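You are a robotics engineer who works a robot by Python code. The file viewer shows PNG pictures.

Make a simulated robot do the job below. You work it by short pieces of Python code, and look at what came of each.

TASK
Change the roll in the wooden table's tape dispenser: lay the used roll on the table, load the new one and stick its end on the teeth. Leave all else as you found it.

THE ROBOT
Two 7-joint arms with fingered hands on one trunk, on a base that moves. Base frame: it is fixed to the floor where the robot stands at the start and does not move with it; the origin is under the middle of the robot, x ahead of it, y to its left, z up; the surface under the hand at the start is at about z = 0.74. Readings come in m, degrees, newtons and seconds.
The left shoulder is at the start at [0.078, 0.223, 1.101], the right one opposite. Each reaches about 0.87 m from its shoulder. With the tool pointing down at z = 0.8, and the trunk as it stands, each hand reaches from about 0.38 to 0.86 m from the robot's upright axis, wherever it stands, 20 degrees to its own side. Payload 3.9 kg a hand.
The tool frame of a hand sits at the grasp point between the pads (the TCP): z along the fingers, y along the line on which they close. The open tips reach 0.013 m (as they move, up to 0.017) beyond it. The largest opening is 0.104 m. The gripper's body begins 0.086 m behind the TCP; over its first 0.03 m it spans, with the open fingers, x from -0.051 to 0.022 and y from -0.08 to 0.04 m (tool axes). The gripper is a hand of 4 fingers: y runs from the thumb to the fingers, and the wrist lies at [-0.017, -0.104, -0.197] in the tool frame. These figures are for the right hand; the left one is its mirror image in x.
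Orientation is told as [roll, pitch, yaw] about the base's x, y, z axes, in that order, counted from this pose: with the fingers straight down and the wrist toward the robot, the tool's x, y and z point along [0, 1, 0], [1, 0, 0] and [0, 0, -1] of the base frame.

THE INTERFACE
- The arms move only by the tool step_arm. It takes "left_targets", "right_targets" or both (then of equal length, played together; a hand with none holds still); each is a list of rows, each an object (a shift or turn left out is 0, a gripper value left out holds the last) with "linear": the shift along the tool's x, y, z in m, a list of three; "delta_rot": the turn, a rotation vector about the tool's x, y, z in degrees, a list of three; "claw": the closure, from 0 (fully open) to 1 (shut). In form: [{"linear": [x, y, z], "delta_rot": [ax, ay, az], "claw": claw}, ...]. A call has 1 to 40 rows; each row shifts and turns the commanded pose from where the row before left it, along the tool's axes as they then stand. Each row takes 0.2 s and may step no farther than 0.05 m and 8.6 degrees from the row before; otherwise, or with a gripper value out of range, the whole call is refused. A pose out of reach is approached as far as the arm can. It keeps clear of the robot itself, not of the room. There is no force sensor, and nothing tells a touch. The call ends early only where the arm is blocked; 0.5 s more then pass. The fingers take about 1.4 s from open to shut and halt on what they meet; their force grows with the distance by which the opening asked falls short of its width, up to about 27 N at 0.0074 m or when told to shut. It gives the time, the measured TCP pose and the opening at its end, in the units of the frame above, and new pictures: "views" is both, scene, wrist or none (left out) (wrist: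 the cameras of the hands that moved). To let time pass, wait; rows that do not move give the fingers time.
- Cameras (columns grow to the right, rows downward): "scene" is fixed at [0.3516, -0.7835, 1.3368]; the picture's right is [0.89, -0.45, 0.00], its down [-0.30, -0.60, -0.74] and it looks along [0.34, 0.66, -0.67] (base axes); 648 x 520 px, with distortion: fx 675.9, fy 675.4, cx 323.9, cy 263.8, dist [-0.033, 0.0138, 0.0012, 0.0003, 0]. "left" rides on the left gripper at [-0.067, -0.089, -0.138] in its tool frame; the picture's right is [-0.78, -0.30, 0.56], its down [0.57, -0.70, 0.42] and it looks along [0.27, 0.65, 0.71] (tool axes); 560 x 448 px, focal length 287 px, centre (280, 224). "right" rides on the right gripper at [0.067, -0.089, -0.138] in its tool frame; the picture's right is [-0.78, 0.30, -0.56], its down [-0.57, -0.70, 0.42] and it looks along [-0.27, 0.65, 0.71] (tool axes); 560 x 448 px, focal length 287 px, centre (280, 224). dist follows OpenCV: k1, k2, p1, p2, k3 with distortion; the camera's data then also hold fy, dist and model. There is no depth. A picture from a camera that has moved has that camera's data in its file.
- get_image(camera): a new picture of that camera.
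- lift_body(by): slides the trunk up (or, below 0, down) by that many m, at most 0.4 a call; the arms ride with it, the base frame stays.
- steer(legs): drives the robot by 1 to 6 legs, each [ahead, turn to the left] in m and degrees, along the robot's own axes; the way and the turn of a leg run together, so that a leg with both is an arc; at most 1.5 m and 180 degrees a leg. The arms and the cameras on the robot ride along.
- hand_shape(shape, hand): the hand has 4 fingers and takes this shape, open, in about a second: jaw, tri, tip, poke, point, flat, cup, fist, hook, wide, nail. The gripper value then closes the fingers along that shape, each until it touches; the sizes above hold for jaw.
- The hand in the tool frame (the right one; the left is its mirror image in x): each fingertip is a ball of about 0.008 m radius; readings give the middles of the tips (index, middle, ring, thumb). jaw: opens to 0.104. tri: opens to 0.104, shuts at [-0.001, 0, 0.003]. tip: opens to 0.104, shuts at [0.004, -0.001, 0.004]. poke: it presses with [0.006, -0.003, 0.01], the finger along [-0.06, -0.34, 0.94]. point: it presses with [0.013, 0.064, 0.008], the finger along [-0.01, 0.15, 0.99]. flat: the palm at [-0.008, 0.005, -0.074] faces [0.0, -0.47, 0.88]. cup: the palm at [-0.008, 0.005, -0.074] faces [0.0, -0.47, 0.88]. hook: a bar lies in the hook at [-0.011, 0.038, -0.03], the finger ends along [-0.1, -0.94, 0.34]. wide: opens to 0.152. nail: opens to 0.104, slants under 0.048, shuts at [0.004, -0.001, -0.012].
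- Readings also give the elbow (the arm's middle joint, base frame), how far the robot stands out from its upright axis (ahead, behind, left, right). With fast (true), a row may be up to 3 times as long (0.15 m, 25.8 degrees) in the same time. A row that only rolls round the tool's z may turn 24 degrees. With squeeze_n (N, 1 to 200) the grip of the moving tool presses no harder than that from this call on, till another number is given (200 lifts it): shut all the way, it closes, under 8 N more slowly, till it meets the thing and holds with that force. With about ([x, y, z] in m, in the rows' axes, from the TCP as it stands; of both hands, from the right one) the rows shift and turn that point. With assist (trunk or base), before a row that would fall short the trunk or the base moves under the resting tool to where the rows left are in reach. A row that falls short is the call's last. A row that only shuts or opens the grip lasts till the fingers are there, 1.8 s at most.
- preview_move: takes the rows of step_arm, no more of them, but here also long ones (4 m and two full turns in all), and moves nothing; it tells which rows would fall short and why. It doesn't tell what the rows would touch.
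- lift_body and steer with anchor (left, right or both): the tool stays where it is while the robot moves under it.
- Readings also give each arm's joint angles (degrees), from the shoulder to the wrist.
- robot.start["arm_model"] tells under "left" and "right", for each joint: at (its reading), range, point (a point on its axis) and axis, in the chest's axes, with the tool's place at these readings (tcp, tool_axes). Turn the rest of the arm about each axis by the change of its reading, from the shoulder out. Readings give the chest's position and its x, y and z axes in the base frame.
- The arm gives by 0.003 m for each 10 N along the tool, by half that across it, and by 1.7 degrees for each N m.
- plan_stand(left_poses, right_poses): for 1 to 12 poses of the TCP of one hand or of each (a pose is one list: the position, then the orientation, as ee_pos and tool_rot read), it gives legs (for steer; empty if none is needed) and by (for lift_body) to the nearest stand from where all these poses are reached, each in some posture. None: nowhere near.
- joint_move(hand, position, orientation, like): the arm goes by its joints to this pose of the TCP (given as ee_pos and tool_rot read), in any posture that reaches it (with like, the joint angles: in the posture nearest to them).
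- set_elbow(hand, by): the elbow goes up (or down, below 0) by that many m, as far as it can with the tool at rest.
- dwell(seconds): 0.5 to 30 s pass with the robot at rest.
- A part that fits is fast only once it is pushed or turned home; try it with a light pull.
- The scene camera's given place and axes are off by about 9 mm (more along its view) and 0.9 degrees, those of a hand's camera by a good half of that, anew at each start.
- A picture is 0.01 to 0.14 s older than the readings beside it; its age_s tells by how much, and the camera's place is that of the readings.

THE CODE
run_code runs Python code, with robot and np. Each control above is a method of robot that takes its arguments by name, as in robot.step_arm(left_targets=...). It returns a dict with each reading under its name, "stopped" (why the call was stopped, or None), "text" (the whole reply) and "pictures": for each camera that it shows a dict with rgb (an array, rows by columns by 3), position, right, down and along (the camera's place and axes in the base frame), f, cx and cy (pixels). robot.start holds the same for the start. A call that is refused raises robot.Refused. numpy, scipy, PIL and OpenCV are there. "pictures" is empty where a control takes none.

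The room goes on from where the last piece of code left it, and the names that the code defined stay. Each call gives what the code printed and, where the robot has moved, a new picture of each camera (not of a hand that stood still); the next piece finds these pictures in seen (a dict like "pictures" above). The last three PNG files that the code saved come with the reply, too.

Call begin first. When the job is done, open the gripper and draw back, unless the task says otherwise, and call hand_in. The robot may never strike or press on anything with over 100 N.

Request:
begin()

```text
The code runs in /workdir/runs/start0.
time_s: 0.0
left_ee_pos: [0.4936, -0.027, 0.8768]
left_tool_rot: [0.0, 0.0, 0.1]
left_finger_gap: 0.1037
left_shape: jaw
left_fingertips: [[-0.0123, 0.0595, 0.0031], [0.0116, 0.06, 0.0041], [0.0341, 0.0598, -0.0004], [-0.0008, -0.0591, 0.0014]]
left_joint angles: [22.7, -6.4, -40.0, 113.2, -17.5, -106.5, 39.6]
left_elbow: [0.1981, 0.1615, 0.8424]
right_ee_pos: [0.3738, -0.4411, 0.8879]
right_tool_rot: [0.0, 0.0, 0.1]
right_finger_gap: 0.1036
right_shape: jaw
right_fingertips: [[0.0113, 0.0597, 0.0032], [-0.011, 0.0598, 0.0037], [-0.0356, 0.0588, -0.0002], [0.0002, -0.0604, 0.0007]]
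right_joint angles: [-39.9, 53.6, 39.6, 141.5, 62.9, -71.5, 14.8]
right_elbow: [-0.0675, -0.4528, 0.9831]
trunk travel left (down, up): [-0.552, 0.388]
robot x, y, heading: [0.0003, -0.0017, -0.1]
stands out: [0.571, 0.235, 0.29, 0.527]
chest position: [0.001, -0.0, 1.0995]
chest axes: [[1.0, 0.0, -0.0001], [0.0, 1.0, 0.0002], [0.0001, -0.0002, 1.0]]
at 0 s; pictures: scene, right, left
```

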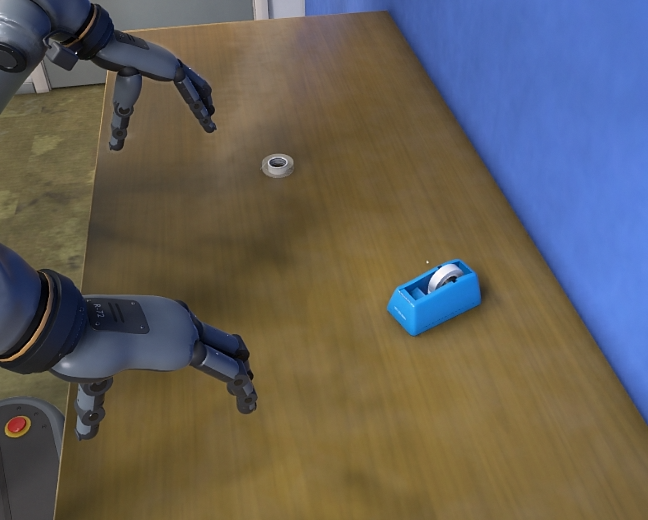

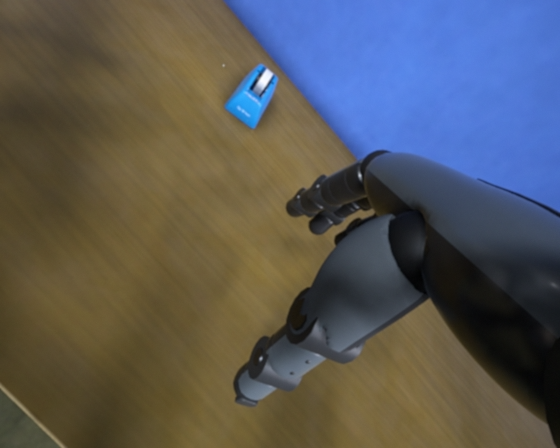

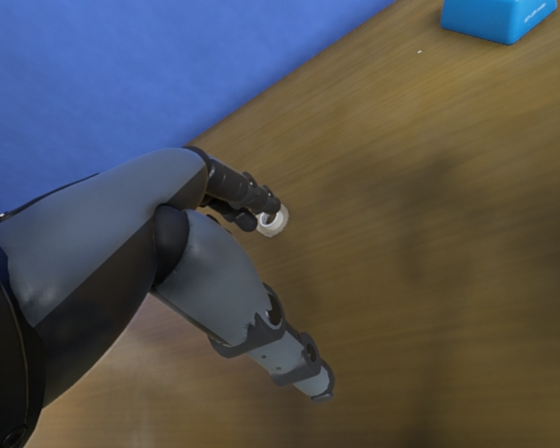

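```python
from PIL import Image
import cv2, json
st=robot.start
print(st.keys())
for k,v in st['pictures'].items():
    print(k,{a:b for a,b in v.items() if a!='rgb'})
print(st['arm_model'])
def crop(pic,box,s,name):
    rgb=pic['rgb'] if isinstance(pic,dict) else pic
    im=Image.fromarray(np.asarray(rgb).astype(np.uint8)).crop(box)
    im=im.resize((im.width*s,im.height*s),Image.BICUBIC); im.save(name)
P=st['pictures']
crop(P['scene'],(370,240,500,350),8,'a.png')
crop(P['scene'],(245,140,315,195),12,'b.png')
crop(P['right'],(205,50,305,140),9,'c.png')
```

```text
dict_keys(['stopped', 'text', 'time_s', 'left_ee_pos', 'left_tool_rot', 'left_finger_gap', 'left_shape', 'left_fingertips', 'left_joint angles', 'left_elbow', 'right_ee_pos', 'right_tool_rot', 'right_finger_gap', 'right_shape', 'right_fingertips', 'right_joint angles', 'right_elbow', 'trunk travel left (down, up)', 'robot x, y, heading', 'stands out', 'chest position', 'chest axes', 'pictures', 'arm_model'])
scene {'position': array([ 0.3516, -0.7835,  1.3368]), 'right': array([ 0.8917, -0.4527,  0.    ]), 'down': array([-0.3035, -0.5978, -0.742 ]), 'along': array([ 0.3359,  0.6616, -0.6704]), 'f': 675.9, 'cx': 323.9, 'cy': 263.8, 'fy': 675.4, 'dist': array([-0.033 ,  0.0138,  0.0012,  0.0003,  0.    ]), 'model': 'radial', 'age_s': 0.103}
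right {'position': array([ 0.2842, -0.3739,  1.026 ]), 'right': array([ 0.2971, -0.7751,  0.5576]), 'down': array([-0.7009, -0.5736, -0.4239]), 'along': array([ 0.6485, -0.2649, -0.7137]), 'f': 287.0, 'cx': 280.0, 'cy': 224.0, 'age_s': 0.096}
left {'position': array([ 0.4051, -0.0943,  1.0153]), 'right': array([-0.296 , -0.7761, -0.5568]), 'down': array([-0.7015,  0.5723, -0.4247]), 'along': array([ 0.6483,  0.2649, -0.7138]), 'f': 287.0, 'cx': 280.0, 'cy': 224.0, 'age_s': 0.108}
{'left': {'at': [22.65, -6.35, -40.04, 113.19, -17.53, -106.51, 39.56], 'range': [[-66.0, 170.0], [-23.0, 147.0], [-147.0, 147.0], [2.0, 144.0], [-164.0, 164.0], [-115.0, 115.0], [-172.0, 172.0]], 'point': [[0.0699, 0.1537, 0.0001], [0.0778, 0.2228, 0.0016], [0.1085, 0.2113, -0.0788], [0.198, 0.1632, -0.2563], [0.2606, 0.0846, -0.2045], [0.3891, -0.0095, -0.0252], [0.4222, -0.0095, -0.0691]], 'axis': [[0.0, -0.9554, -0.2954], [0.9228, -0.1138, 0.368], [-0.3532, 0.1317, 0.9262], [-0.7115, -0.6807, -0.1745], [-0.4194, 0.6105, -0.6719], [-0.5086, -0.771, -0.3832], [-0.6019, 0.0001, 0.7986]], 'slides': [False, False, False, False, False, False, False], 'tcp': [0.4935, -0.0263, -0.2217], 'tool_axes': [[0.0, 1.0, -0.0001], [1.0, 0.0, 0.0], [0.0, -0.0001, -1.0]]}, 'right': {'at': [-39.9, 53.58, 39.62, 141.45, 62.89, -71.45, 14.77], 'range': [[-66.0, 170.0], [-23.0, 147.0], [-147.0, 147.0], [2.0, 144.0], [-164.0, 164.0], [-115.0, 115.0], [-172.0, 172.0]], 'point': [[0.0699, -0.1534, 0.0001], [0.0567, -0.2215, 0.0047], [0.0119, -0.2865, -0.0313], [-0.0678, -0.4545, -0.1165], [0.0428, -0.4548, -0.0927], [0.2694, -0.458, -0.0143], [0.3025, -0.458, -0.0582]], 'axis': [[0.0, -0.9553, 0.2957], [-0.7672, 0.1897, 0.6128], [-0.5164, -0.7493, -0.4146], [-0.1961, -0.3677, 0.909], [0.9233, 0.2429, 0.2975], [0.2045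, -0.9666, 0.1544], [0.6018, -0.0002, -0.7986]], 'slides': [False, False, False, False, False, False, False], 'tcp': [0.3738, -0.4413, -0.2108], 'tool_axes': [[-0.001, 1.0, -0.0011], [1.0, 0.001, 0.0], [0.0, -0.0011, -1.0]]}}
at 0 s; pictures: a.png, b.png, c.png
```

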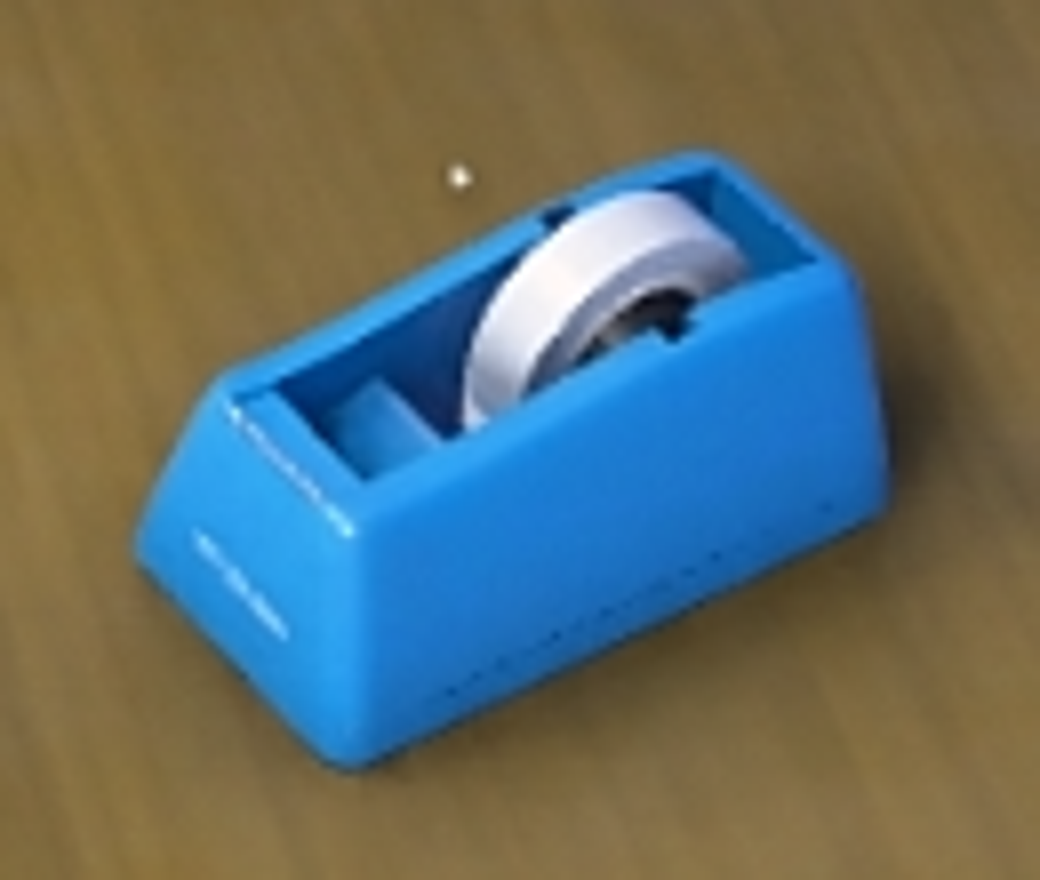

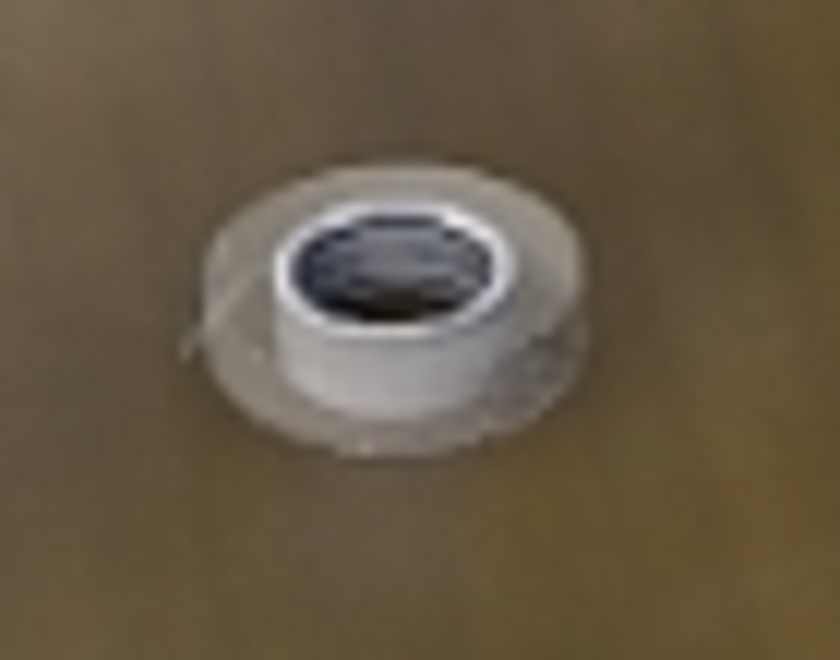

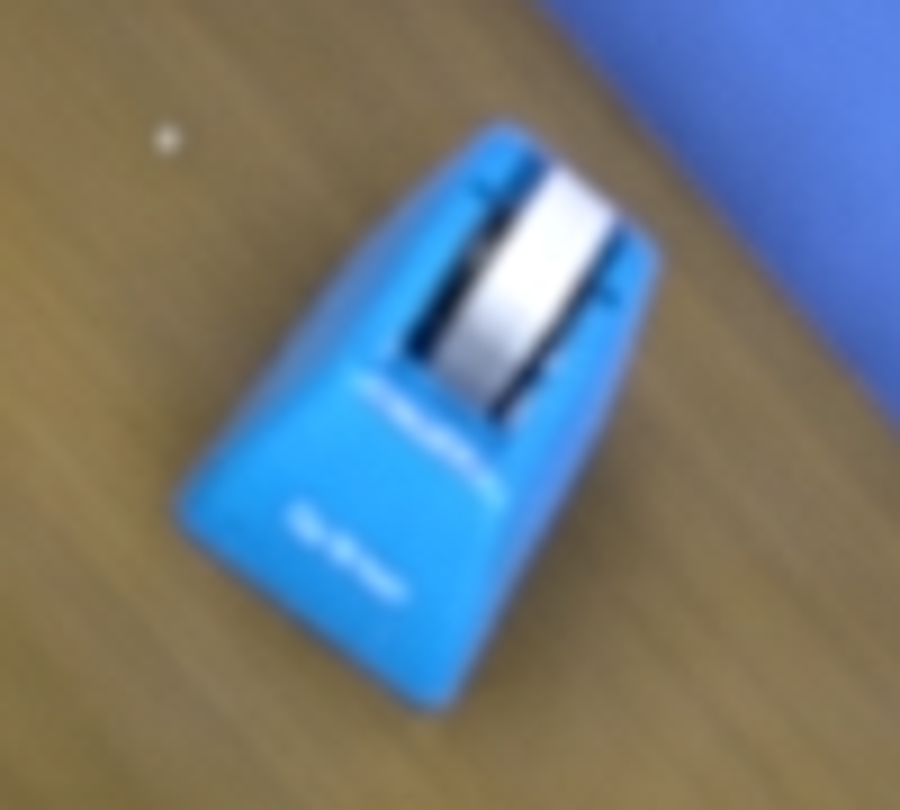

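```python
from scipy.spatial.transform import Rotation as Rot
from scipy.optimize import least_squares
np.set_printoptions(precision=4,suppress=True)
R0=np.array([[0,1,0],[1,0,0],[0,0,-1.]]).T
def rpy2R(r): return Rot.from_euler('xyz',r,degrees=True).as_matrix()@R0
def R2rpy(R): return Rot.from_matrix(R@R0.T).as_euler('xyz',degrees=True)
def Kof(p): return np.array([[p['f'],0,p['cx']],[0,p.get('fy',p['f']),p['cy']],[0,0,1.]])
def Cof(p):
    M=np.array([p['right'],p['down'],p['along']]).T
    u,s,v=np.linalg.svd(M); return u@v
def ray(p,u,v):
    if 'dist' in p:
        x,y=cv2.undistortPoints(np.array([[[u,v]]],float),Kof(p),np.array(p['dist']))[0,0]
    else: x,y=(u-p['cx'])/p['f'],(v-p['cy'])/p['f']
    d=Cof(p)@np.array([x,y,1]); return np.array(p['position']),d/np.linalg.norm(d)
def onz(p,u,v,z):
    o,d=ray(p,u,v); return o+d*(z-o[2])/d[2]
def proj(p,X):
    X=np.atleast_2d(X); c=(X-p['position'])@Cof(p)
    if 'dist' in p:
        return cv2.projectPoints(c,np.zeros(3),np.zeros(3),Kof(p),np.array(p['dist']))[0][:,0]
    return np.c_[p['cx']+p['f']*c[:,0]/c[:,2],p['cy']+p['f']*c[:,1]/c[:,2]]
def tri(obs):
    A=np.zeros((3,3));b=np.zeros(3)
    for p,u,v in obs:
        o,d=ray(p,u,v);M=np.eye(3)-np.outer(d,d);A+=M;b+=M@o
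    X=np.linalg.solve(A,b)
    return X,[np.round(proj(p,X)[0]-[u,v],1).tolist() for p,u,v in obs]
S=P['scene']
print('speck',tri([(S,427.4,262),(P['right'],223.6,65.4),(P['left'],419.5,52)]))
for n,(u,v) in dict(fl=(387,309),fr=(413.5,336.3),br=(481,303.5)).items(): print(n,onz(S,u,v,0.74))
print('fl',tri([(S,387,309),(P['right'],224.5,106.5)]))
print('fr',tri([(S,413.5,336.3),(P['right'],253.3,129)]))
print('teeth l',tri([(S,398.7,291),(P['right'],245,92)]))
print('teeth r',tri([(S,414,306.5),(P['right'],260.5,105)]))
print('slot l',tri([(S,439.5,267),(P['right'],259,71)]))
print('slot r',tri([(S,454,281),(P['right'],272.3,83)]))
print('roll',onz(S,278,162,0.759),tri([(S,278,162.5),(P['left'],270,217)]))
print('table edge',onz(S,55,519,0.74),onz(S,105,85,0.74),'wall',onz(S,647,420,0.74),onz(S,389,12,0.74))
```

```text
speck (array([ 0.7621, -0.2682,  0.7418]), [[-1.3, 8.6], [-1.9, -4.3], [-2.6, -4.3]])
fl [ 0.6822 -0.3033  0.74  ]
fr [ 0.687  -0.3559  0.74  ]
br [ 0.7909 -0.348   0.74  ]
fl (array([ 0.6722, -0.3172,  0.747 ]), [[-0.8, 6.0], [0.0, -5.2]])
fr (array([ 0.675 , -0.3706,  0.7482]), [[-1.3, 7.3], [0.4, -5.6]])
teeth l (array([ 0.6774, -0.3306,  0.7864]), [[-0.6, 6.5], [0.1, -5.7]])
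teeth r (array([ 0.6802, -0.3587,  0.7852]), [[-0.8, 6.6], [0.3, -5.5]])
slot l (array([ 0.7367, -0.3254,  0.7943]), [[-0.3, 6.8], [0.2, -5.8]])
slot r (array([ 0.7386, -0.352 ,  0.7933]), [[-0.4, 6.9], [0.3, -5.6]])
roll [0.6838 0.0263 0.759 ] (array([0.6746, 0.0166, 0.756 ]), [[-2.8, 5.9], [-5.8, -4.4]])
table edge [ 0.2656 -0.3978  0.74  ] [0.5109 0.4396 0.74  ] wall [ 0.8434 -0.5679  0.74  ] [1.1674 0.498  0.74  ]
at 0 s; pictures: none, as the robot has not moved
```

```python
AM=st['arm_model']
last=dict(st)
def chest(r=None):
    r=r or last
    return np.array(r['chest position']),np.array(r['chest axes']).T
def fk(h,q,ch=None,full=False):
    m=AM[h]; R=np.eye(3); t=np.zeros(3); pts=[];axs=[]
    for i in range(7):
        a=np.array(m['axis'][i]);a=a/np.linalg.norm(a);p=np.array(m['point'][i])
        pts.append(R@p+t);axs.append(R@a)
        Ri=Rot.from_rotvec(a*np.radians(q[i]-m['at'][i])).as_matrix()
        t=R@(p-Ri@p)+t; R=R@Ri
    cp,cR=ch or chest()
    T=np.array(m['tool_axes']).T
    pos=cp+cR@(R@np.array(m['tcp'])+t); Rt=cR@R@T
    if full: return pos,Rt,cp+np.array(pts)@cR.T,np.array(axs)@cR.T
    return pos,Rt
def ik(h,p,R,q0,ch=None,marg=3,w=0.0002,n=60):
    rg=np.array(AM[h]['range']);lo,hi=rg[:,0]+marg,rg[:,1]-marg
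    q0=np.clip(np.array(q0,float),lo+.01,hi-.01)
    def f(q):
        a,B=fk(h,q,ch)
        return np.r_[a-p,0.2*Rot.from_matrix(R@B.T).as_rotvec(),w*np.radians(q-q0)]
    def J(q):
        a,B,pts,axs=fk(h,q,ch,True)
        return np.vstack([np.cross(axs,a-pts).T,-0.2*axs.T,w*np.eye(7)])*np.pi/180
    s=least_squares(f,q0,J,bounds=(lo,hi),max_nfev=n)
    return s.x,np.linalg.norm(s.fun[:6])
def pose(h,r=None):
    r=r or last
    return np.array(r[h+'_ee_pos']),rpy2R(r[h+'_tool_rot'])
for h in('left','right'):
    print(fk(h,st[h+'_joint angles']),pose(h))
for z in(0.15,0.25,0.35): print(z,onz(S,65,415,z),onz(S,15,398,z),onz(S,17,426,z),onz(S,0,500,z))
im=Image.fromarray(S['rgb']).resize((1296,1040),Image.BICUBIC);im.save('a.png')
print(robot.plan_stand(right_poses=[[0.735,-0.335,0.8,0,0,90],[0.735,-0.335,0.8,0,0,0]],left_poses=[[0.68,0.02,0.76,0,0,0],[0.735,-0.335,0.8,0,0,-85]]))
```

```text
(array([ 0.4946, -0.0266,  0.8783]), array([[-0.0002,  1.    ,  0.0005],
       [ 1.    ,  0.0002, -0.0018],
       [-0.0018,  0.0005, -1.    ]])) (array([ 0.4936, -0.027 ,  0.8768]), array([[-0.0017,  1.    ,  0.    ],
       [ 1.    ,  0.0017,  0.    ],
       [ 0.    ,  0.    , -1.    ]]))
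(array([ 0.3746, -0.4408,  0.8885]), array([[-0.0017,  1.    , -0.001 ],
       [ 1.    ,  0.0017, -0.0009],
       [-0.0009, -0.001 , -1.    ]])) (array([ 0.3738, -0.4411,  0.8879]), array([[-0.0017,  1.    ,  0.    ],
       [ 1.    ,  0.0017,  0.    ],
       [ 0.    ,  0.    , -1.    ]]))
0.15 [0.244  0.2109 0.15  ] [0.1555 0.3046 0.15  ] [0.1484 0.2281 0.15  ] [0.0936 0.0694 0.15  ]
0.25 [0.253  0.1271 0.25  ] [0.172  0.2129 0.25  ] [0.1655 0.1429 0.25  ] [ 0.1153 -0.0024  0.25  ]
0.35 [0.2621 0.0434 0.35  ] [0.1885 0.1212 0.35  ] [0.1827 0.0576 0.35  ] [ 0.1371 -0.0743  0.35  ]
{'stopped': None, 'text': 'legs: [[0.0, -26.6], [0.3354, 0.0], [0.0, 26.6]]\nby: 0.0', 'legs': [[0.0, -26.6], [0.3354, 0.0], [0.0, 26.6]], 'by': 0.0, 'pictures': {}}
at 0 s; pictures: scene, a.png
```

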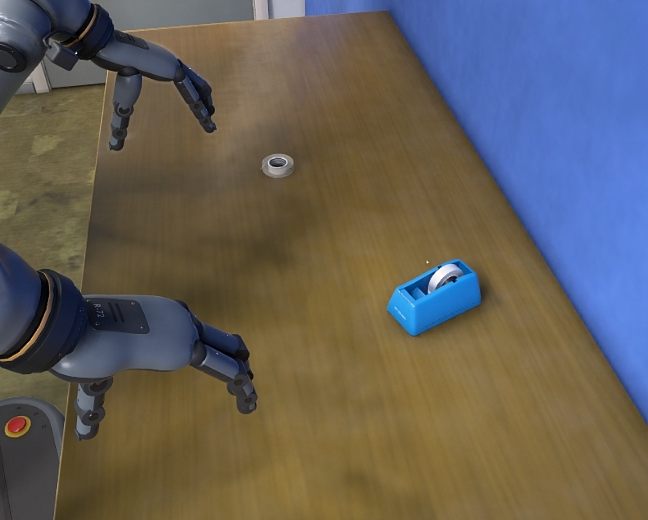

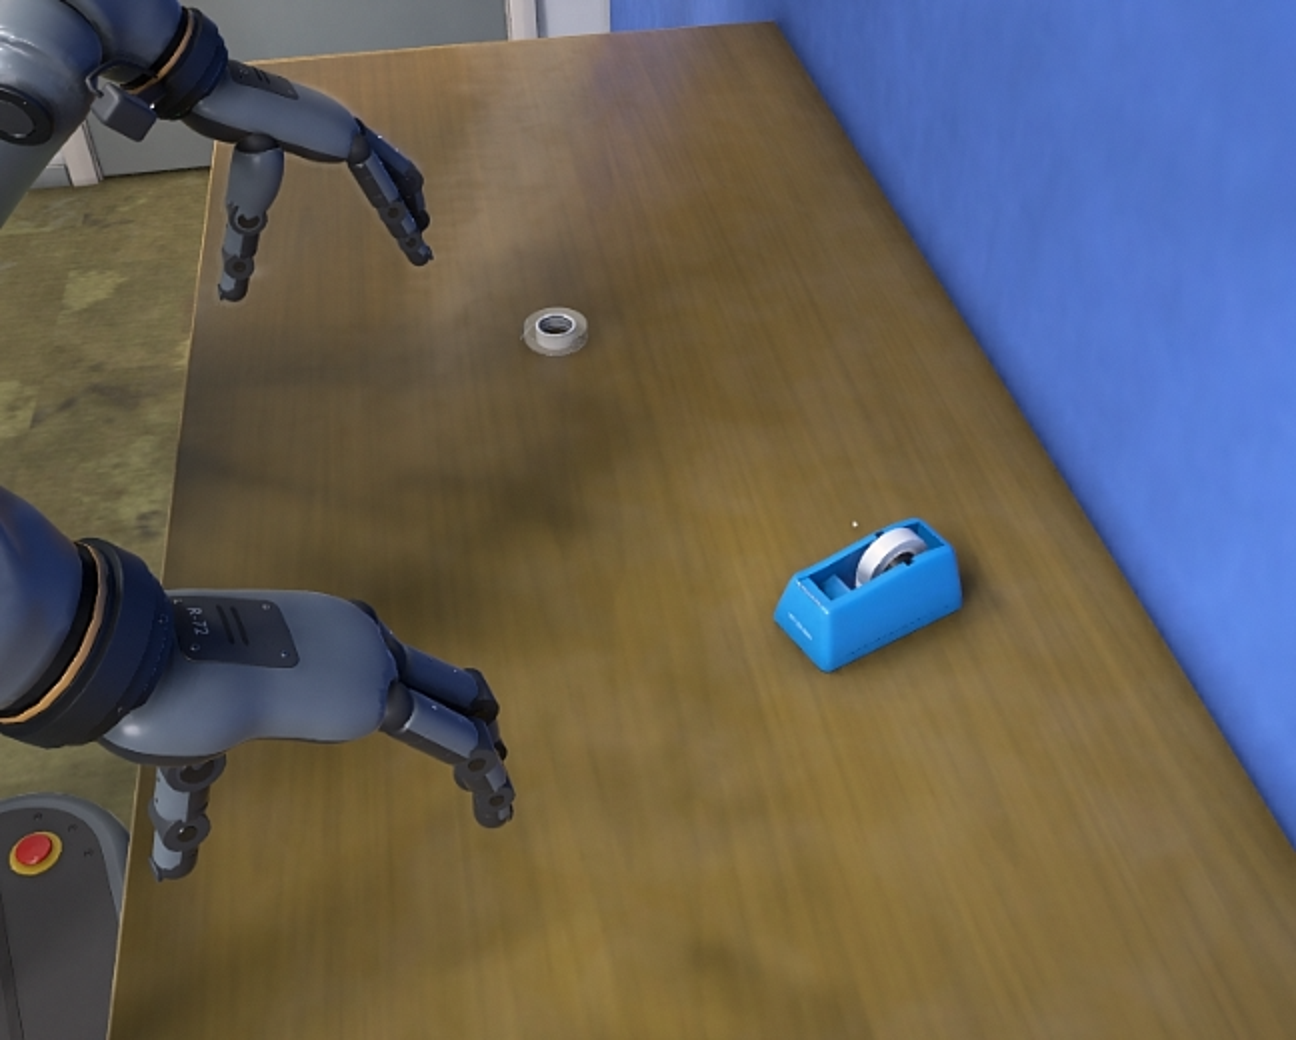

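```python
import os,pickle
CMD={h:pose(h) for h in('left','right')}
LOG=[]   # pictures with hand poses
def upd(r):
    global last
    for k,v in r.items():
        if k!='pictures': last[k]=v
    return r
def sync(h=None):
    for k in([h] if h else ['left','right']): CMD[k]=pose(k)
def mkrows(p0,Ra,p1,Rb,step=0.03,rstep=7,n=None,claw=None):
    rv=Rot.from_matrix(Ra.T@Rb).as_rotvec()
    if n is None: n=max(1,int(np.ceil(np.linalg.norm(p1-p0)/step-1e-9)),int(np.ceil(np.degrees(np.linalg.norm(rv))/rstep-1e-9)))
    rows=[]
    for i in range(n):
        Ri=Ra@Rot.from_rotvec(rv*i/n).as_matrix()
        row={'linear':(Ri.T@(p1-p0)/n).tolist(),'delta_rot':np.degrees(rv/n).tolist()}
        if claw is not None: row['claw']=float(claw)
        rows.append(row)
    return rows
def rep(h):
    p,R=pose(h);pc,Rc=CMD[h]
    print(h,'pos',p,'rot',last[h+'_tool_rot'],'gap',last[h+'_finger_gap'],'err mm',np.round((p-pc)*1000,1),'deg',np.round(np.degrees(Rot.from_matrix(R@Rc.T).as_rotvec()),1),'q',last[h+'_joint angles'],'t',last['time_s'])
def mv(h,p=None,R=None,step=0.03,rstep=7,claw=None,quiet=False,**kw):
    p0,Ra=CMD[h]
    p=p0 if p is None else np.array(p,float)
    R=Ra if R is None else (rpy2R(R) if np.ndim(R)==1 else R)
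    rows=mkrows(p0,Ra,p,R,step,rstep,claw=claw)
    ok=True
    for i in range(0,len(rows),40):
        r=upd(robot.step_arm(**{h+'_targets':rows[i:i+40]},**kw))
        if r['stopped']:
            print('STOPPED',r['stopped']);ok=False;break
    if ok: CMD[h]=(p,R)
    else: sync(h)
    if not quiet or not ok: rep(h)
    return ok
def dm(h,d,**kw): return mv(h,CMD[h][0]+np.array(d,float),**kw)
def grip(h,c,n=1,**kw):
    r=upd(robot.step_arm(**{h+'_targets':[{'claw':float(c)}]*n},**kw))
    print(h,'gap',r[h+'_finger_gap'],'tips',r[h+'_fingertips'],r['stopped'])
    return r
def pv(h,p,R):
    R=rpy2R(R) if np.ndim(R)==1 else R
    r=robot.preview_move(**{h+'_targets':mkrows(*CMD[h],np.array(p,float),R,0.05,8.5)});print(r['text'])
def snap(c):
    r=robot.get_image(camera=c);p=dict(r['pictures'][c])
    p['cam']=c;p['L']=pose('left');p['R']=pose('right');p['tipsL']=np.array(last['left_fingertips']);p['tipsR']=np.array(last['right_fingertips'])
    p['id']=len(LOG);LOG.append(p);return p
# camera mounts
MNT={}
for h in('left','right'):
    p,R=pose(h,st);MNT[h]=(R.T@(P[h]['position']-p),R.T@Cof(P[h]))
print(MNT)
def lookpose(h,cam,target,rollang):
    a=np.array(target,float)-cam;a/=np.linalg.norm(a)
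    ref=np.array([0,0,1.]) if abs(a[2])<0.95 else np.array([1.,0,0])
    rt=np.cross(a,ref);rt/=np.linalg.norm(rt);dn=np.cross(a,rt)
    C=np.array([rt,dn,a]).T@Rot.from_euler('z',rollang,degrees=True).as_matrix()
    R=C@MNT[h][1].T
    return np.array(cam)-R@MNT[h][0],R
for h in ('right',):
    pts=np.array(AM[h]['point']);print(pts, np.linalg.norm(pts[3]-pts[1]),np.linalg.norm(pts[5]-pts[3]))
pv('right',[0.33,-0.40,0.93],[0,35,60])
```

```text
{'left': (array([-0.0671, -0.0886, -0.1385]), array([[-0.7756,  0.5735,  0.2638],
       [-0.2974, -0.7005,  0.6488],
       [ 0.5568,  0.4247,  0.7138]])), 'right': (array([ 0.0674, -0.0895, -0.1381]), array([[-0.7756, -0.5724, -0.266 ],
       [ 0.2957, -0.7019,  0.648 ],
       [-0.5576,  0.4239,  0.7137]]))}
[[ 0.0699 -0.1534  0.0001]
 [ 0.0567 -0.2215  0.0047]
 [ 0.0119 -0.2865 -0.0313]
 [-0.0678 -0.4545 -0.1165]
 [ 0.0428 -0.4548 -0.0927]
 [ 0.2694 -0.458  -0.0143]
 [ 0.3025 -0.458  -0.0582]] 0.2906521804494162 0.3523647683863981
every row is in reach
right fingertips at the last pose, as now bent (base frame): [[0.343, -0.354, 0.894], [0.363, -0.365, 0.893], [0.384, -0.376, 0.897], [0.305, -0.443, 0.964]]
at 0 s; pictures: scene
```

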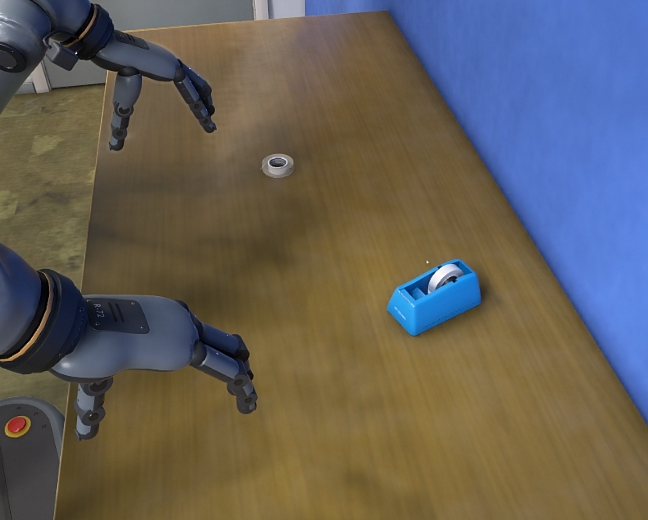

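```python
pv('right',[0.16,-0.40,0.88],[0,0,75])
```

```text
every row is in reach
right fingertips at the last pose, as now bent (base frame): [[0.164, -0.34, 0.877], [0.186, -0.345, 0.876], [0.209, -0.352, 0.88], [0.145, -0.458, 0.879]]
at 0 s; pictures: scene
```

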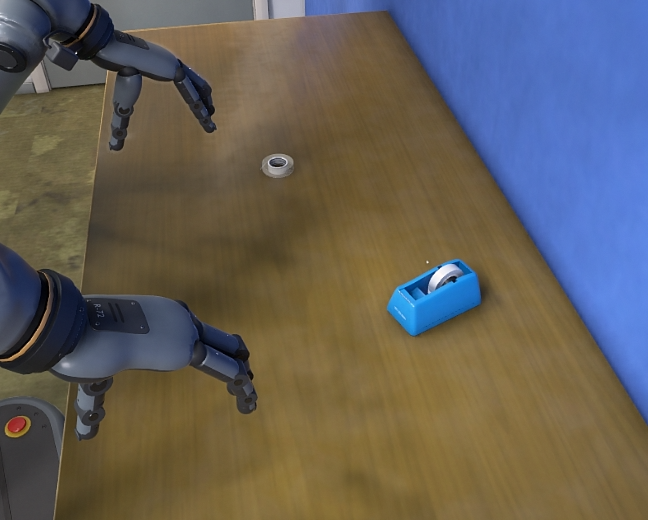

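```python
mv('right',[0.22,-0.38,0.88],[0,0,70])
a=snap('right')
```

```text
right pos [ 0.2197 -0.3806  0.8804] rot [-0.1, 0.0, 70.1] gap 0.1038 err mm [-0.3 -0.6  0.4] deg [-0.  -0.1  0.1] q [-67.2, 52.4, 63.5, 143.9, 119.9, -81.3, -66.8] t 2.5
at 2 s; pictures: scene, right
```

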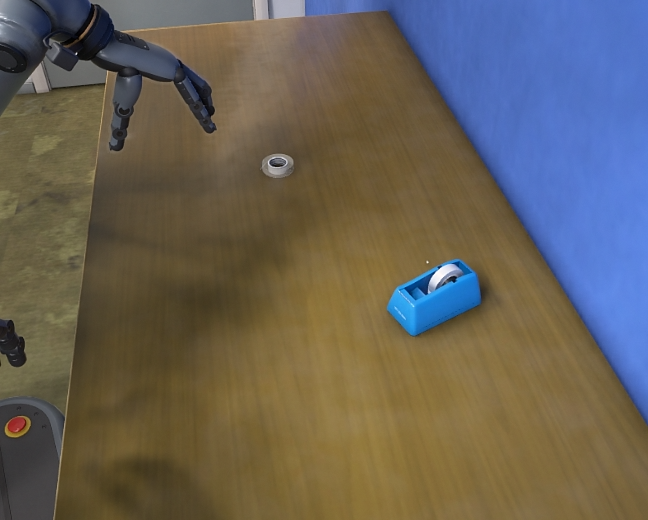

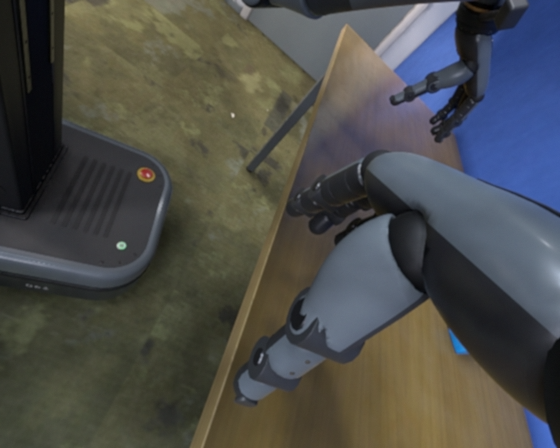

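```python
R=Rot.from_euler('x',25,degrees=True).as_matrix()@rpy2R([0,0,80])
mv('right',[0.24,-0.36,0.95],R)
a=snap('right')
for z in (0.15,0.2,0.25): print(onz(LOG[0],172,190,z),onz(LOG[0],62,148,z),onz(LOG[0],28,218,z),onz(LOG[0],147,175,z))
print(tri([(LOG[0],147,175),(S,17,426)]))
```

```text
right pos [ 0.2401 -0.3621  0.9507] rot [4.4, -24.7, 79.2] gap 0.1038 err mm [ 0.1 -2.1  0.7] deg [ 0.1 -0.2  0.1] q [-47.8, 54.3, 61.3, 127.8, 144.3, -98.3, -65.4] t 3.8
[0.2435 0.1675 0.15  ] [-0.0809  0.1777  0.15  ] [-0.0698 -0.063   0.15  ] [0.1551 0.1912 0.15  ]
[0.2367 0.1324 0.2   ] [-0.069   0.1419  0.2   ] [-0.0586 -0.0849  0.2   ] [0.1534 0.1548 0.2   ]
[0.2298 0.0973 0.25  ] [-0.0572  0.1062  0.25  ] [-0.0474 -0.1067  0.25  ] [0.1516 0.1183 0.25  ]
(array([0.1577, 0.1479, 0.2276]), [[2.9, -2.6], [-1.0, 6.3]])
at 4 s; pictures: scene, right
```

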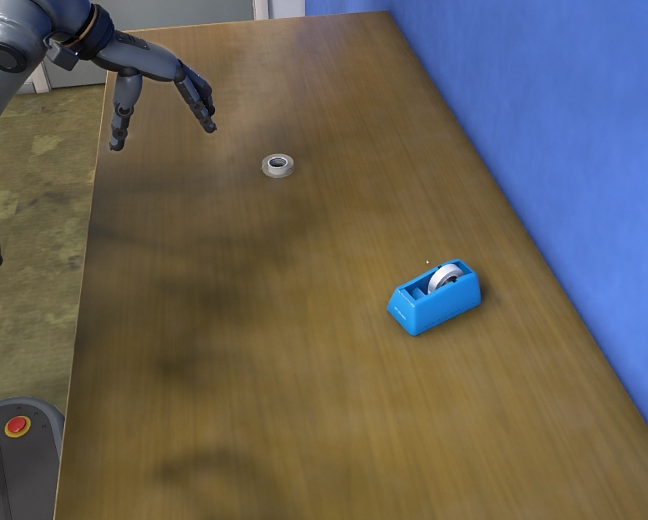

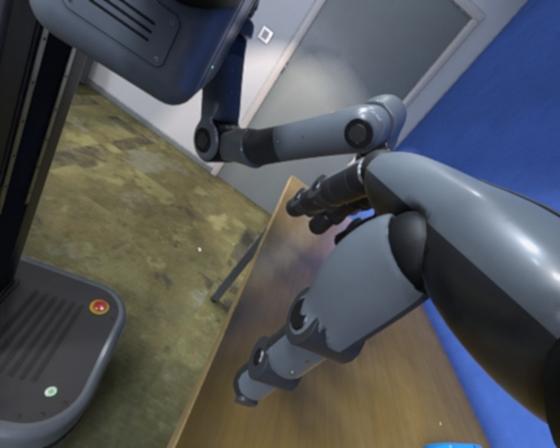

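```python
print(onz(LOG[0],190,447,0),onz(LOG[0],250,300,0),onz(LOG[0],0,447,0),onz(LOG[0],250,170,0))
print('edge',onz(LOG[0],192,447,0.74),onz(LOG[0],346,25,0.74),onz(P['right'],65,447,0.74),onz(P['right'],520,440,0.74),onz(P['right'],520,400,0.74))
mv('right',[0.36,-0.40,0.93],[0,0,20])
mv('right',[0.30,-0.46,0.93],[0,0,-10])
a=snap('right')
print(onz(a,0,447,0.74),onz(a,0,447,0))
```

```text
[ 0.4939 -0.5674  0.    ] [ 0.6549 -0.1071  0.    ] [ 0.0554 -0.5458  0.    ] [0.601  0.5537 0.    ]
edge [ 0.2272 -0.4765  0.74  ] [0.551  0.6151 0.74  ] [ 0.261  -0.3993  0.74  ] [ 0.4707 -1.0529  0.74  ] [ 0.5475 -1.0869  0.74  ]
right pos [ 0.3595 -0.4002  0.9304] rot [0.1, -0.3, 20.0] gap 0.1038 err mm [-0.5 -0.2  0.4] deg [ 0.2 -0.2  0. ] q [-49.3, 62.3, 54.4, 143.4, 87.6, -67.2, -1.1] t 6.4
right pos [ 0.3522 -0.4112  0.9313] rot [0.4, 0.0, 15.2] gap 0.1038 err mm [52.2 48.8  1.3] deg [ 0.4  0.  25.2] q [-66.2, 66.8, 64.6, 143.7, 90.8, -56.3, 2.5] t 7.0
[ 0.2068 -0.3699  0.74  ] [ 0.1149 -0.367   0.    ]
at 7 s; pictures: scene, right
```

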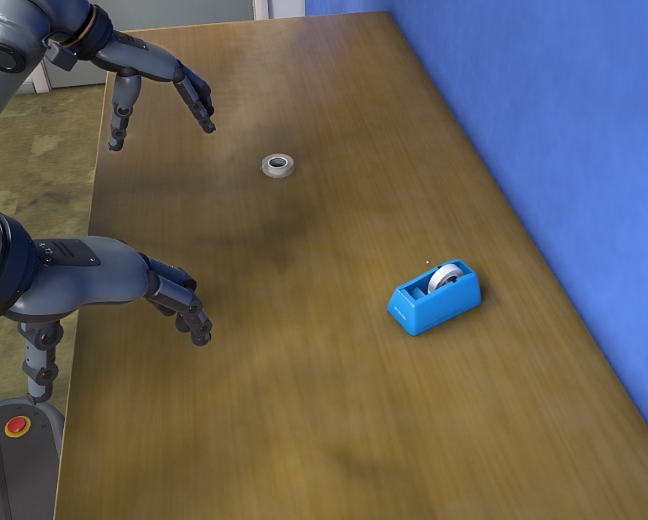

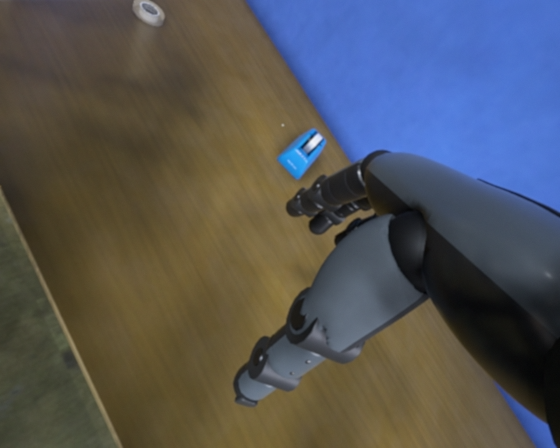

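```python
def mv(h,p=None,R=None,step=0.03,rstep=7,claw=None,quiet=False,**kw):
    p0,Ra=CMD[h]
    p=p0 if p is None else np.array(p,float)
    R=Ra if R is None else (rpy2R(R) if np.ndim(R)==1 else R)
    rows=mkrows(p0,Ra,p,R,step,rstep,claw=claw)
    ok=True
    for i in range(0,len(rows),40):
        r=upd(robot.step_arm(**{h+'_targets':rows[i:i+40]},**kw))
        if r['stopped'] or 'short' in r['text']:
            print('STOPPED',r['stopped'],[l for l in r['text'].split('\n') if 'short' in l]);ok=False;break
    pm,Rm=pose(h)
    if np.linalg.norm(pm-p)>0.008 or Rot.from_matrix(Rm@R.T).magnitude()>0.08:
        ok=False;print('OFF',pm-p)
    if ok: CMD[h]=(p,R)
    else: sync(h)
    if not quiet or not ok: rep(h)
    return ok
print(last['text'])
sync()
mv('right',[0.42,-0.38,0.93],[0,0,30])
r=upd(robot.steer(legs=[[0,-45],[0.255,0],[0,45]]))
print(r['text']);sync()
```

```text
time_s: 7.0
left_ee_pos: [0.4938, -0.0271, 0.8771]
left_tool_rot: [0.0, 0.0, 0.1]
left_finger_gap: 0.1037
left_shape: jaw
left_fingertips: [[-0.0123, 0.0595, 0.0031], [0.0116, 0.06, 0.0041], [0.0341, 0.0598, -0.0004], [-0.0008, -0.0591, 0.0014]]
left_joint angles: [22.7, -6.4, -40.0, 113.2, -17.5, -106.5, 39.5]
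left_elbow: [0.196, 0.1634, 0.8441]
right_ee_pos: [0.3522, -0.4112, 0.9313]
right_tool_rot: [0.4, 0.0, 15.2]
right_finger_gap: 0.1038
right_shape: jaw
right_fingertips: [[0.0113, 0.0597, 0.0032], [-0.011, 0.0598, 0.0037], [-0.0352, 0.0603, 0.0001], [0.0002, -0.0604, 0.0007]]
right_joint angles: [-66.2, 66.8, 64.6, 143.7, 90.8, -56.3, 2.5]
right_elbow: [-0.0969, -0.4687, 1.1049]
right hand out of reach, approached as far as the arm can: row 1 (row 1: joint 1, 4 at its end (1 is at the shoulder); short by 0.003 m and 1.0 degrees)
right joints allow a turn about the tool's z of: [0.0, -190.0]
trunk travel left (down, up): [-0.552, 0.388]
robot x, y, heading: [0.0003, -0.0017, -0.1]
stands out: [0.571, 0.235, 0.29, 0.531]
chest position: [0.0005, -0.0005, 1.0998]
chest axes: [[1.0, -0.0001, -0.0004], [0.0001, 1.0, 0.0001], [0.0004, -0.0001, 1.0]]
right pos [ 0.4187 -0.3807  0.9295] rot [-0.4, 0.1, 30.0] gap 0.1038 err mm [-1.3 -0.7 -0.5] deg [-0.4 -0.1  0. ] q [-45.3, 80.1, 47.8, 133.5, 95.0, -58.7, -6.4] t 8.2
time_s: 14.3
left_ee_pos: [0.6726, -0.2067, 0.8778]
left_tool_rot: [0.0, 0.0, 0.0]
left_finger_gap: 0.1037
left_shape: jaw
left_fingertips: [[-0.0123, 0.0595, 0.0031], [0.0116, 0.06, 0.0041], [0.0341, 0.0598, -0.0004], [-0.0008, -0.0591, 0.0014]]
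left_joint angles: [22.3, -6.3, -40.2, 113.2, -17.7, -106.3, 39.6]
left_elbow: [0.377, -0.015, 0.8425]
right_ee_pos: [0.5969, -0.5606, 0.9293]
right_tool_rot: [-0.5, 0.1, 29.8]
right_finger_gap: 0.1038
right_shape: jaw
right_fingertips: [[0.0113, 0.0597, 0.0032], [-0.011, 0.0598, 0.0037], [-0.0352, 0.0603, 0.0001], [0.0002, -0.0604, 0.0007]]
right_joint angles: [-45.1, 80.0, 47.7, 133.5, 95.0, -58.7, -6.3]
right_elbow: [0.1671, -0.6863, 1.0949]
trunk travel left (down, up): [-0.554, 0.386]
robot x, y, heading: [0.1796, -0.1792, -0.1]
stands out: [0.57, 0.235, 0.289, 0.568]
chest position: [0.1794, -0.1796, 1.1015]
chest axes: [[1.0, -0.0024, 0.0001], [0.0024, 1.0, 0.0004], [-0.0001, -0.0004, 1.0]]
at 14 s; pictures: scene, right, left
```

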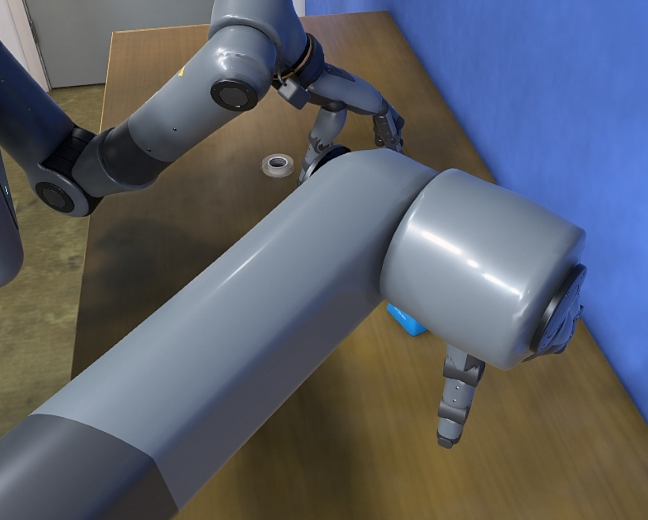

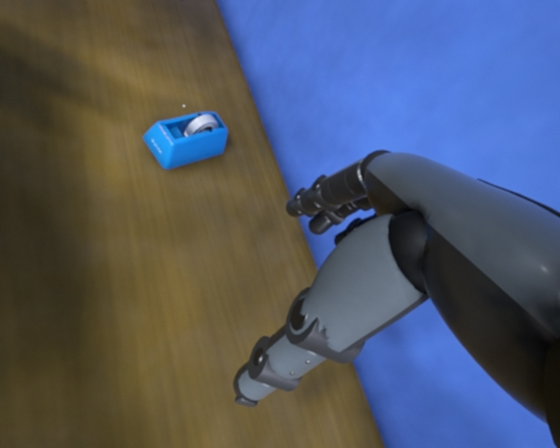

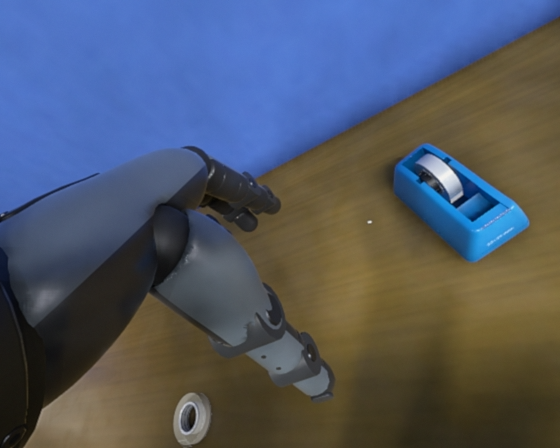

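```python
for h,sg in(('left',-1),('right',1)):
    MNT[h]=(np.array([0.0672*sg,-0.089,-0.1383]),MNT[h][1])
a=snap('left');b=snap('right')
crop(a,(380,130,540,280),6,'a.png');crop(a,(160,380,230,448),10,'b.png')
def handpts(h):
    # rough spheres (tool frame): centre, radius
    L=[([0.012,0.059,0.003],.01),([-0.011,0.06,0.004],.01),([-0.035,0.06,0],.01),([0,-0.06,0.001],.01),
       ([0.012,0.055,-0.04],.014),([-0.035,0.055,-0.04],.014),([0.012,0.025,-0.085],.015),([-0.035,0.025,-0.085],.015),([0,-0.055,-0.04],.015),([0,-0.05,-0.085],.02),
       ([-0.014,-0.02,-0.11],.035),([-0.016,-0.07,-0.15],.04),([-0.017,-0.104,-0.197],.05),([0.067,-0.089,-0.145],.025)]
    c=np.array([l[0] for l in L],float);r=np.array([l[1] for l in L])
    if h=='left': c[:,0]*=-1
    return c,r
DC=np.array([0.735,-0.342])
def clearance(h,p,R):
    c,r=handpts(h);W=p+c@R.T
    d=W[:,2]-r-0.74
    q=np.maximum(np.abs(W-[DC[0],DC[1],0.775])-[0.065,0.035,0.04],0)
    d2=np.linalg.norm(q,axis=1)-r
    wall=0.965-(W[:,:2]@[0.957,-0.29])-r
    return min(d.min(),d2.min(),wall.min())
def viewsearch(h,cam,target,minc=0.025,N=400,seed=0,q0=None,reg=None):
    rng=np.random.default_rng(seed);cam=np.array(cam,float);target=np.array(target,float)
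    q0=np.array(q0 if q0 is not None else last[h+'_joint angles']);out=[]
    d=(target-cam)/np.linalg.norm(target-cam)
    for i in range(N):
        u,v=rng.uniform(370,460),rng.uniform(90,300)
        if reg: u,v=rng.uniform(*reg[0]),rng.uniform(*reg[1])
        if h=='right':u=560-u
        dc=MNT[h][1]@np.array([(u-280)/287,(v-224)/287,1]);dc/=np.linalg.norm(dc)
        R=Rot.from_rotvec(d*rng.uniform(0,2*np.pi)).as_matrix()@Rot.align_vectors([d],[dc])[0].as_matrix()
        p=cam-R@MNT[h][0]
        if clearance(h,p,R)<minc: continue
        out.append((Rot.from_matrix(R@CMD[h][1].T).magnitude(),p,R,(u,v)))
    out.sort(key=lambda t:t[0]);res=[]
    for m,p,R,uv in out[:25]:
        q,e=ik(h,p,R,q0,marg=6)
        if e>1e-3: continue
        pts=fk(h,q,full=True)[2]
        if pts[3:,2].min()<0.83: continue
        res.append((np.abs(q-q0).max(),p,R,q,uv))
    res.sort(key=lambda t:t[0])
    if not res: print('none',len(out));return None
    print('view',res[0][1],R2rpy(res[0][2]).round(0),res[0][3].round(0),np.round(res[0][4]),'clear',round(clearance(h,res[0][1],res[0][2]),3))
    return res[0][1],res[0][2]
def pathclear(h,p,R):
    p0,Ra=CMD[h];rv=Rot.from_matrix(Ra.T@R).as_rotvec()
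    return min(clearance(h,p0+(p-p0)*t,Ra@Rot.from_rotvec(rv*t).as_matrix()) for t in np.linspace(0,1,20))
T=[0.735,-0.34,0.785]
for cam in([0.72,-0.24,0.88],[0.72,-0.34,0.91],[0.64,-0.33,0.88],[0.735,-0.23,0.84]):
    v=viewsearch('left',cam,T)
    if v: print(pathclear('left',*v))
```

```text
view [ 0.802  -0.3971  0.8673] [  67.   13. -123.] [ 69.  25. -79.  88.  46. -19. -57.] [420.  93.] clear 0.049
0.04236819074696329
none 0
view [ 0.7374 -0.2141  0.787 ] [22. -6.  1.] [ 32.  -3. -50.  84. -25. -97.  47.] [452.  93.] clear 0.03
0.03019327894586432
view [ 0.7549 -0.4023  0.8786] [  84.    9. -140.] [ 68.  30. -89.  85.  24.  18. -47.] [424. 121.] clear 0.041
0.038527037129910666
at 14 s; pictures: a.png, b.png
```

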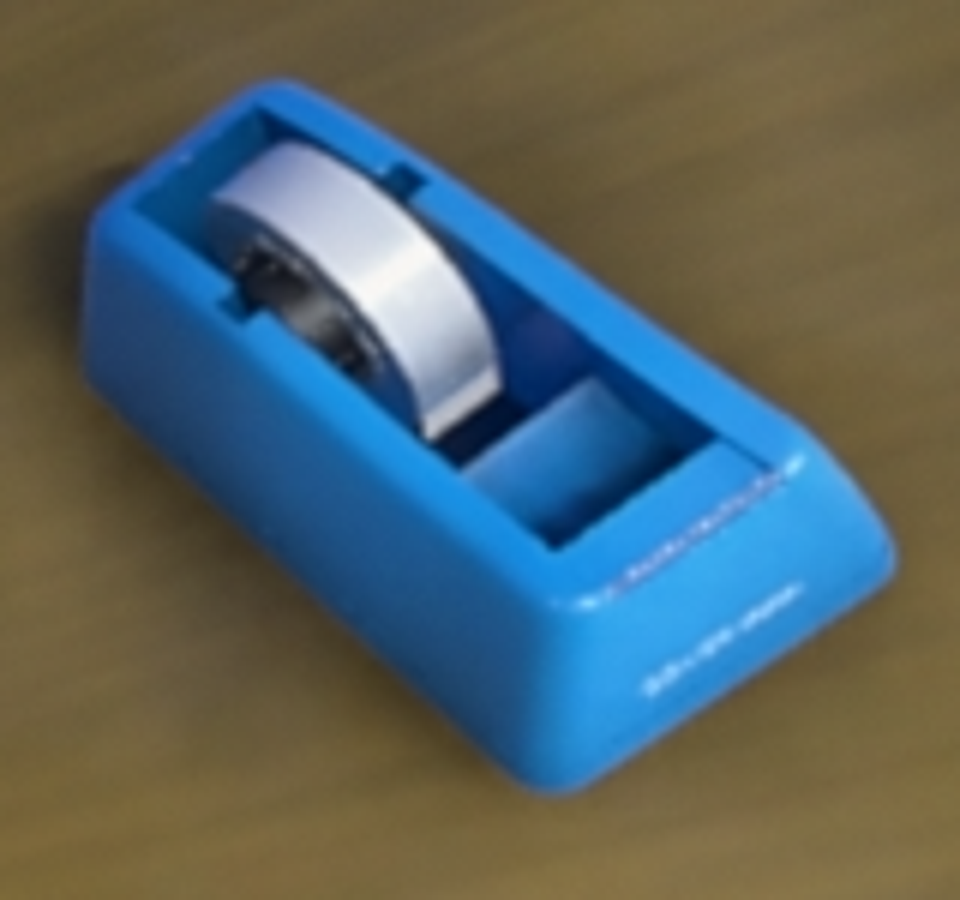

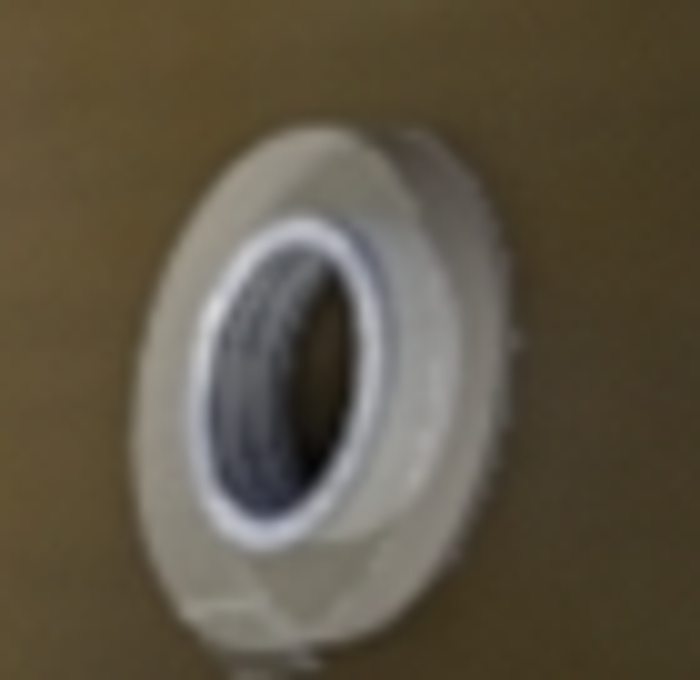

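```python
mv('right',[0.66,-0.60,0.90],rpy2R([0,-45,0]))
r=upd(robot.set_elbow(hand='right',by=-0.15));print(last['right_elbow']);rep('right')
v=viewsearch('left',[0.64,-0.33,0.88],T);mv('left',*v);a1=snap('left')
Image.fromarray(a1['rgb']).resize((1120,896),Image.BICUBIC).save('a.png')
```

```text
right pos [ 0.6604 -0.5998  0.9018] rot [0.0, -44.8, 0.1] gap 0.1038 err mm [0.4 0.2 1.8] deg [-0.   0.2  0.1] q [-33.7, 34.3, 17.4, 134.8, 30.6, -21.5, 11.1] t 16.4
[0.202, -0.4182, 0.8131]
right pos [ 0.6593 -0.6029  0.9011] rot [0.0, -44.8, 0.1] gap 0.1038 err mm [-0.7 -2.9  1.1] deg [-0.   0.2  0.1] q [-13.9, 0.3, 31.4, 138.2, 47.0, -52.8, -29.6] t 17.9
view [ 0.7374 -0.2141  0.787 ] [22. -6.  1.] [ 32.  -3. -50.  84. -25. -97.  47.] [452.  93.] clear 0.03
left pos [ 0.7365 -0.2133  0.7862] rot [22.5, -5.7, 0.7] gap 0.1037 err mm [-0.9  0.8 -0.8] deg [ 0.1 -0.1  0.1] q [34.7, 0.0, -52.9, 85.2, -19.9, -98.9, 50.1] t 19.4
at 19 s; pictures: scene, right, left, a.png
```

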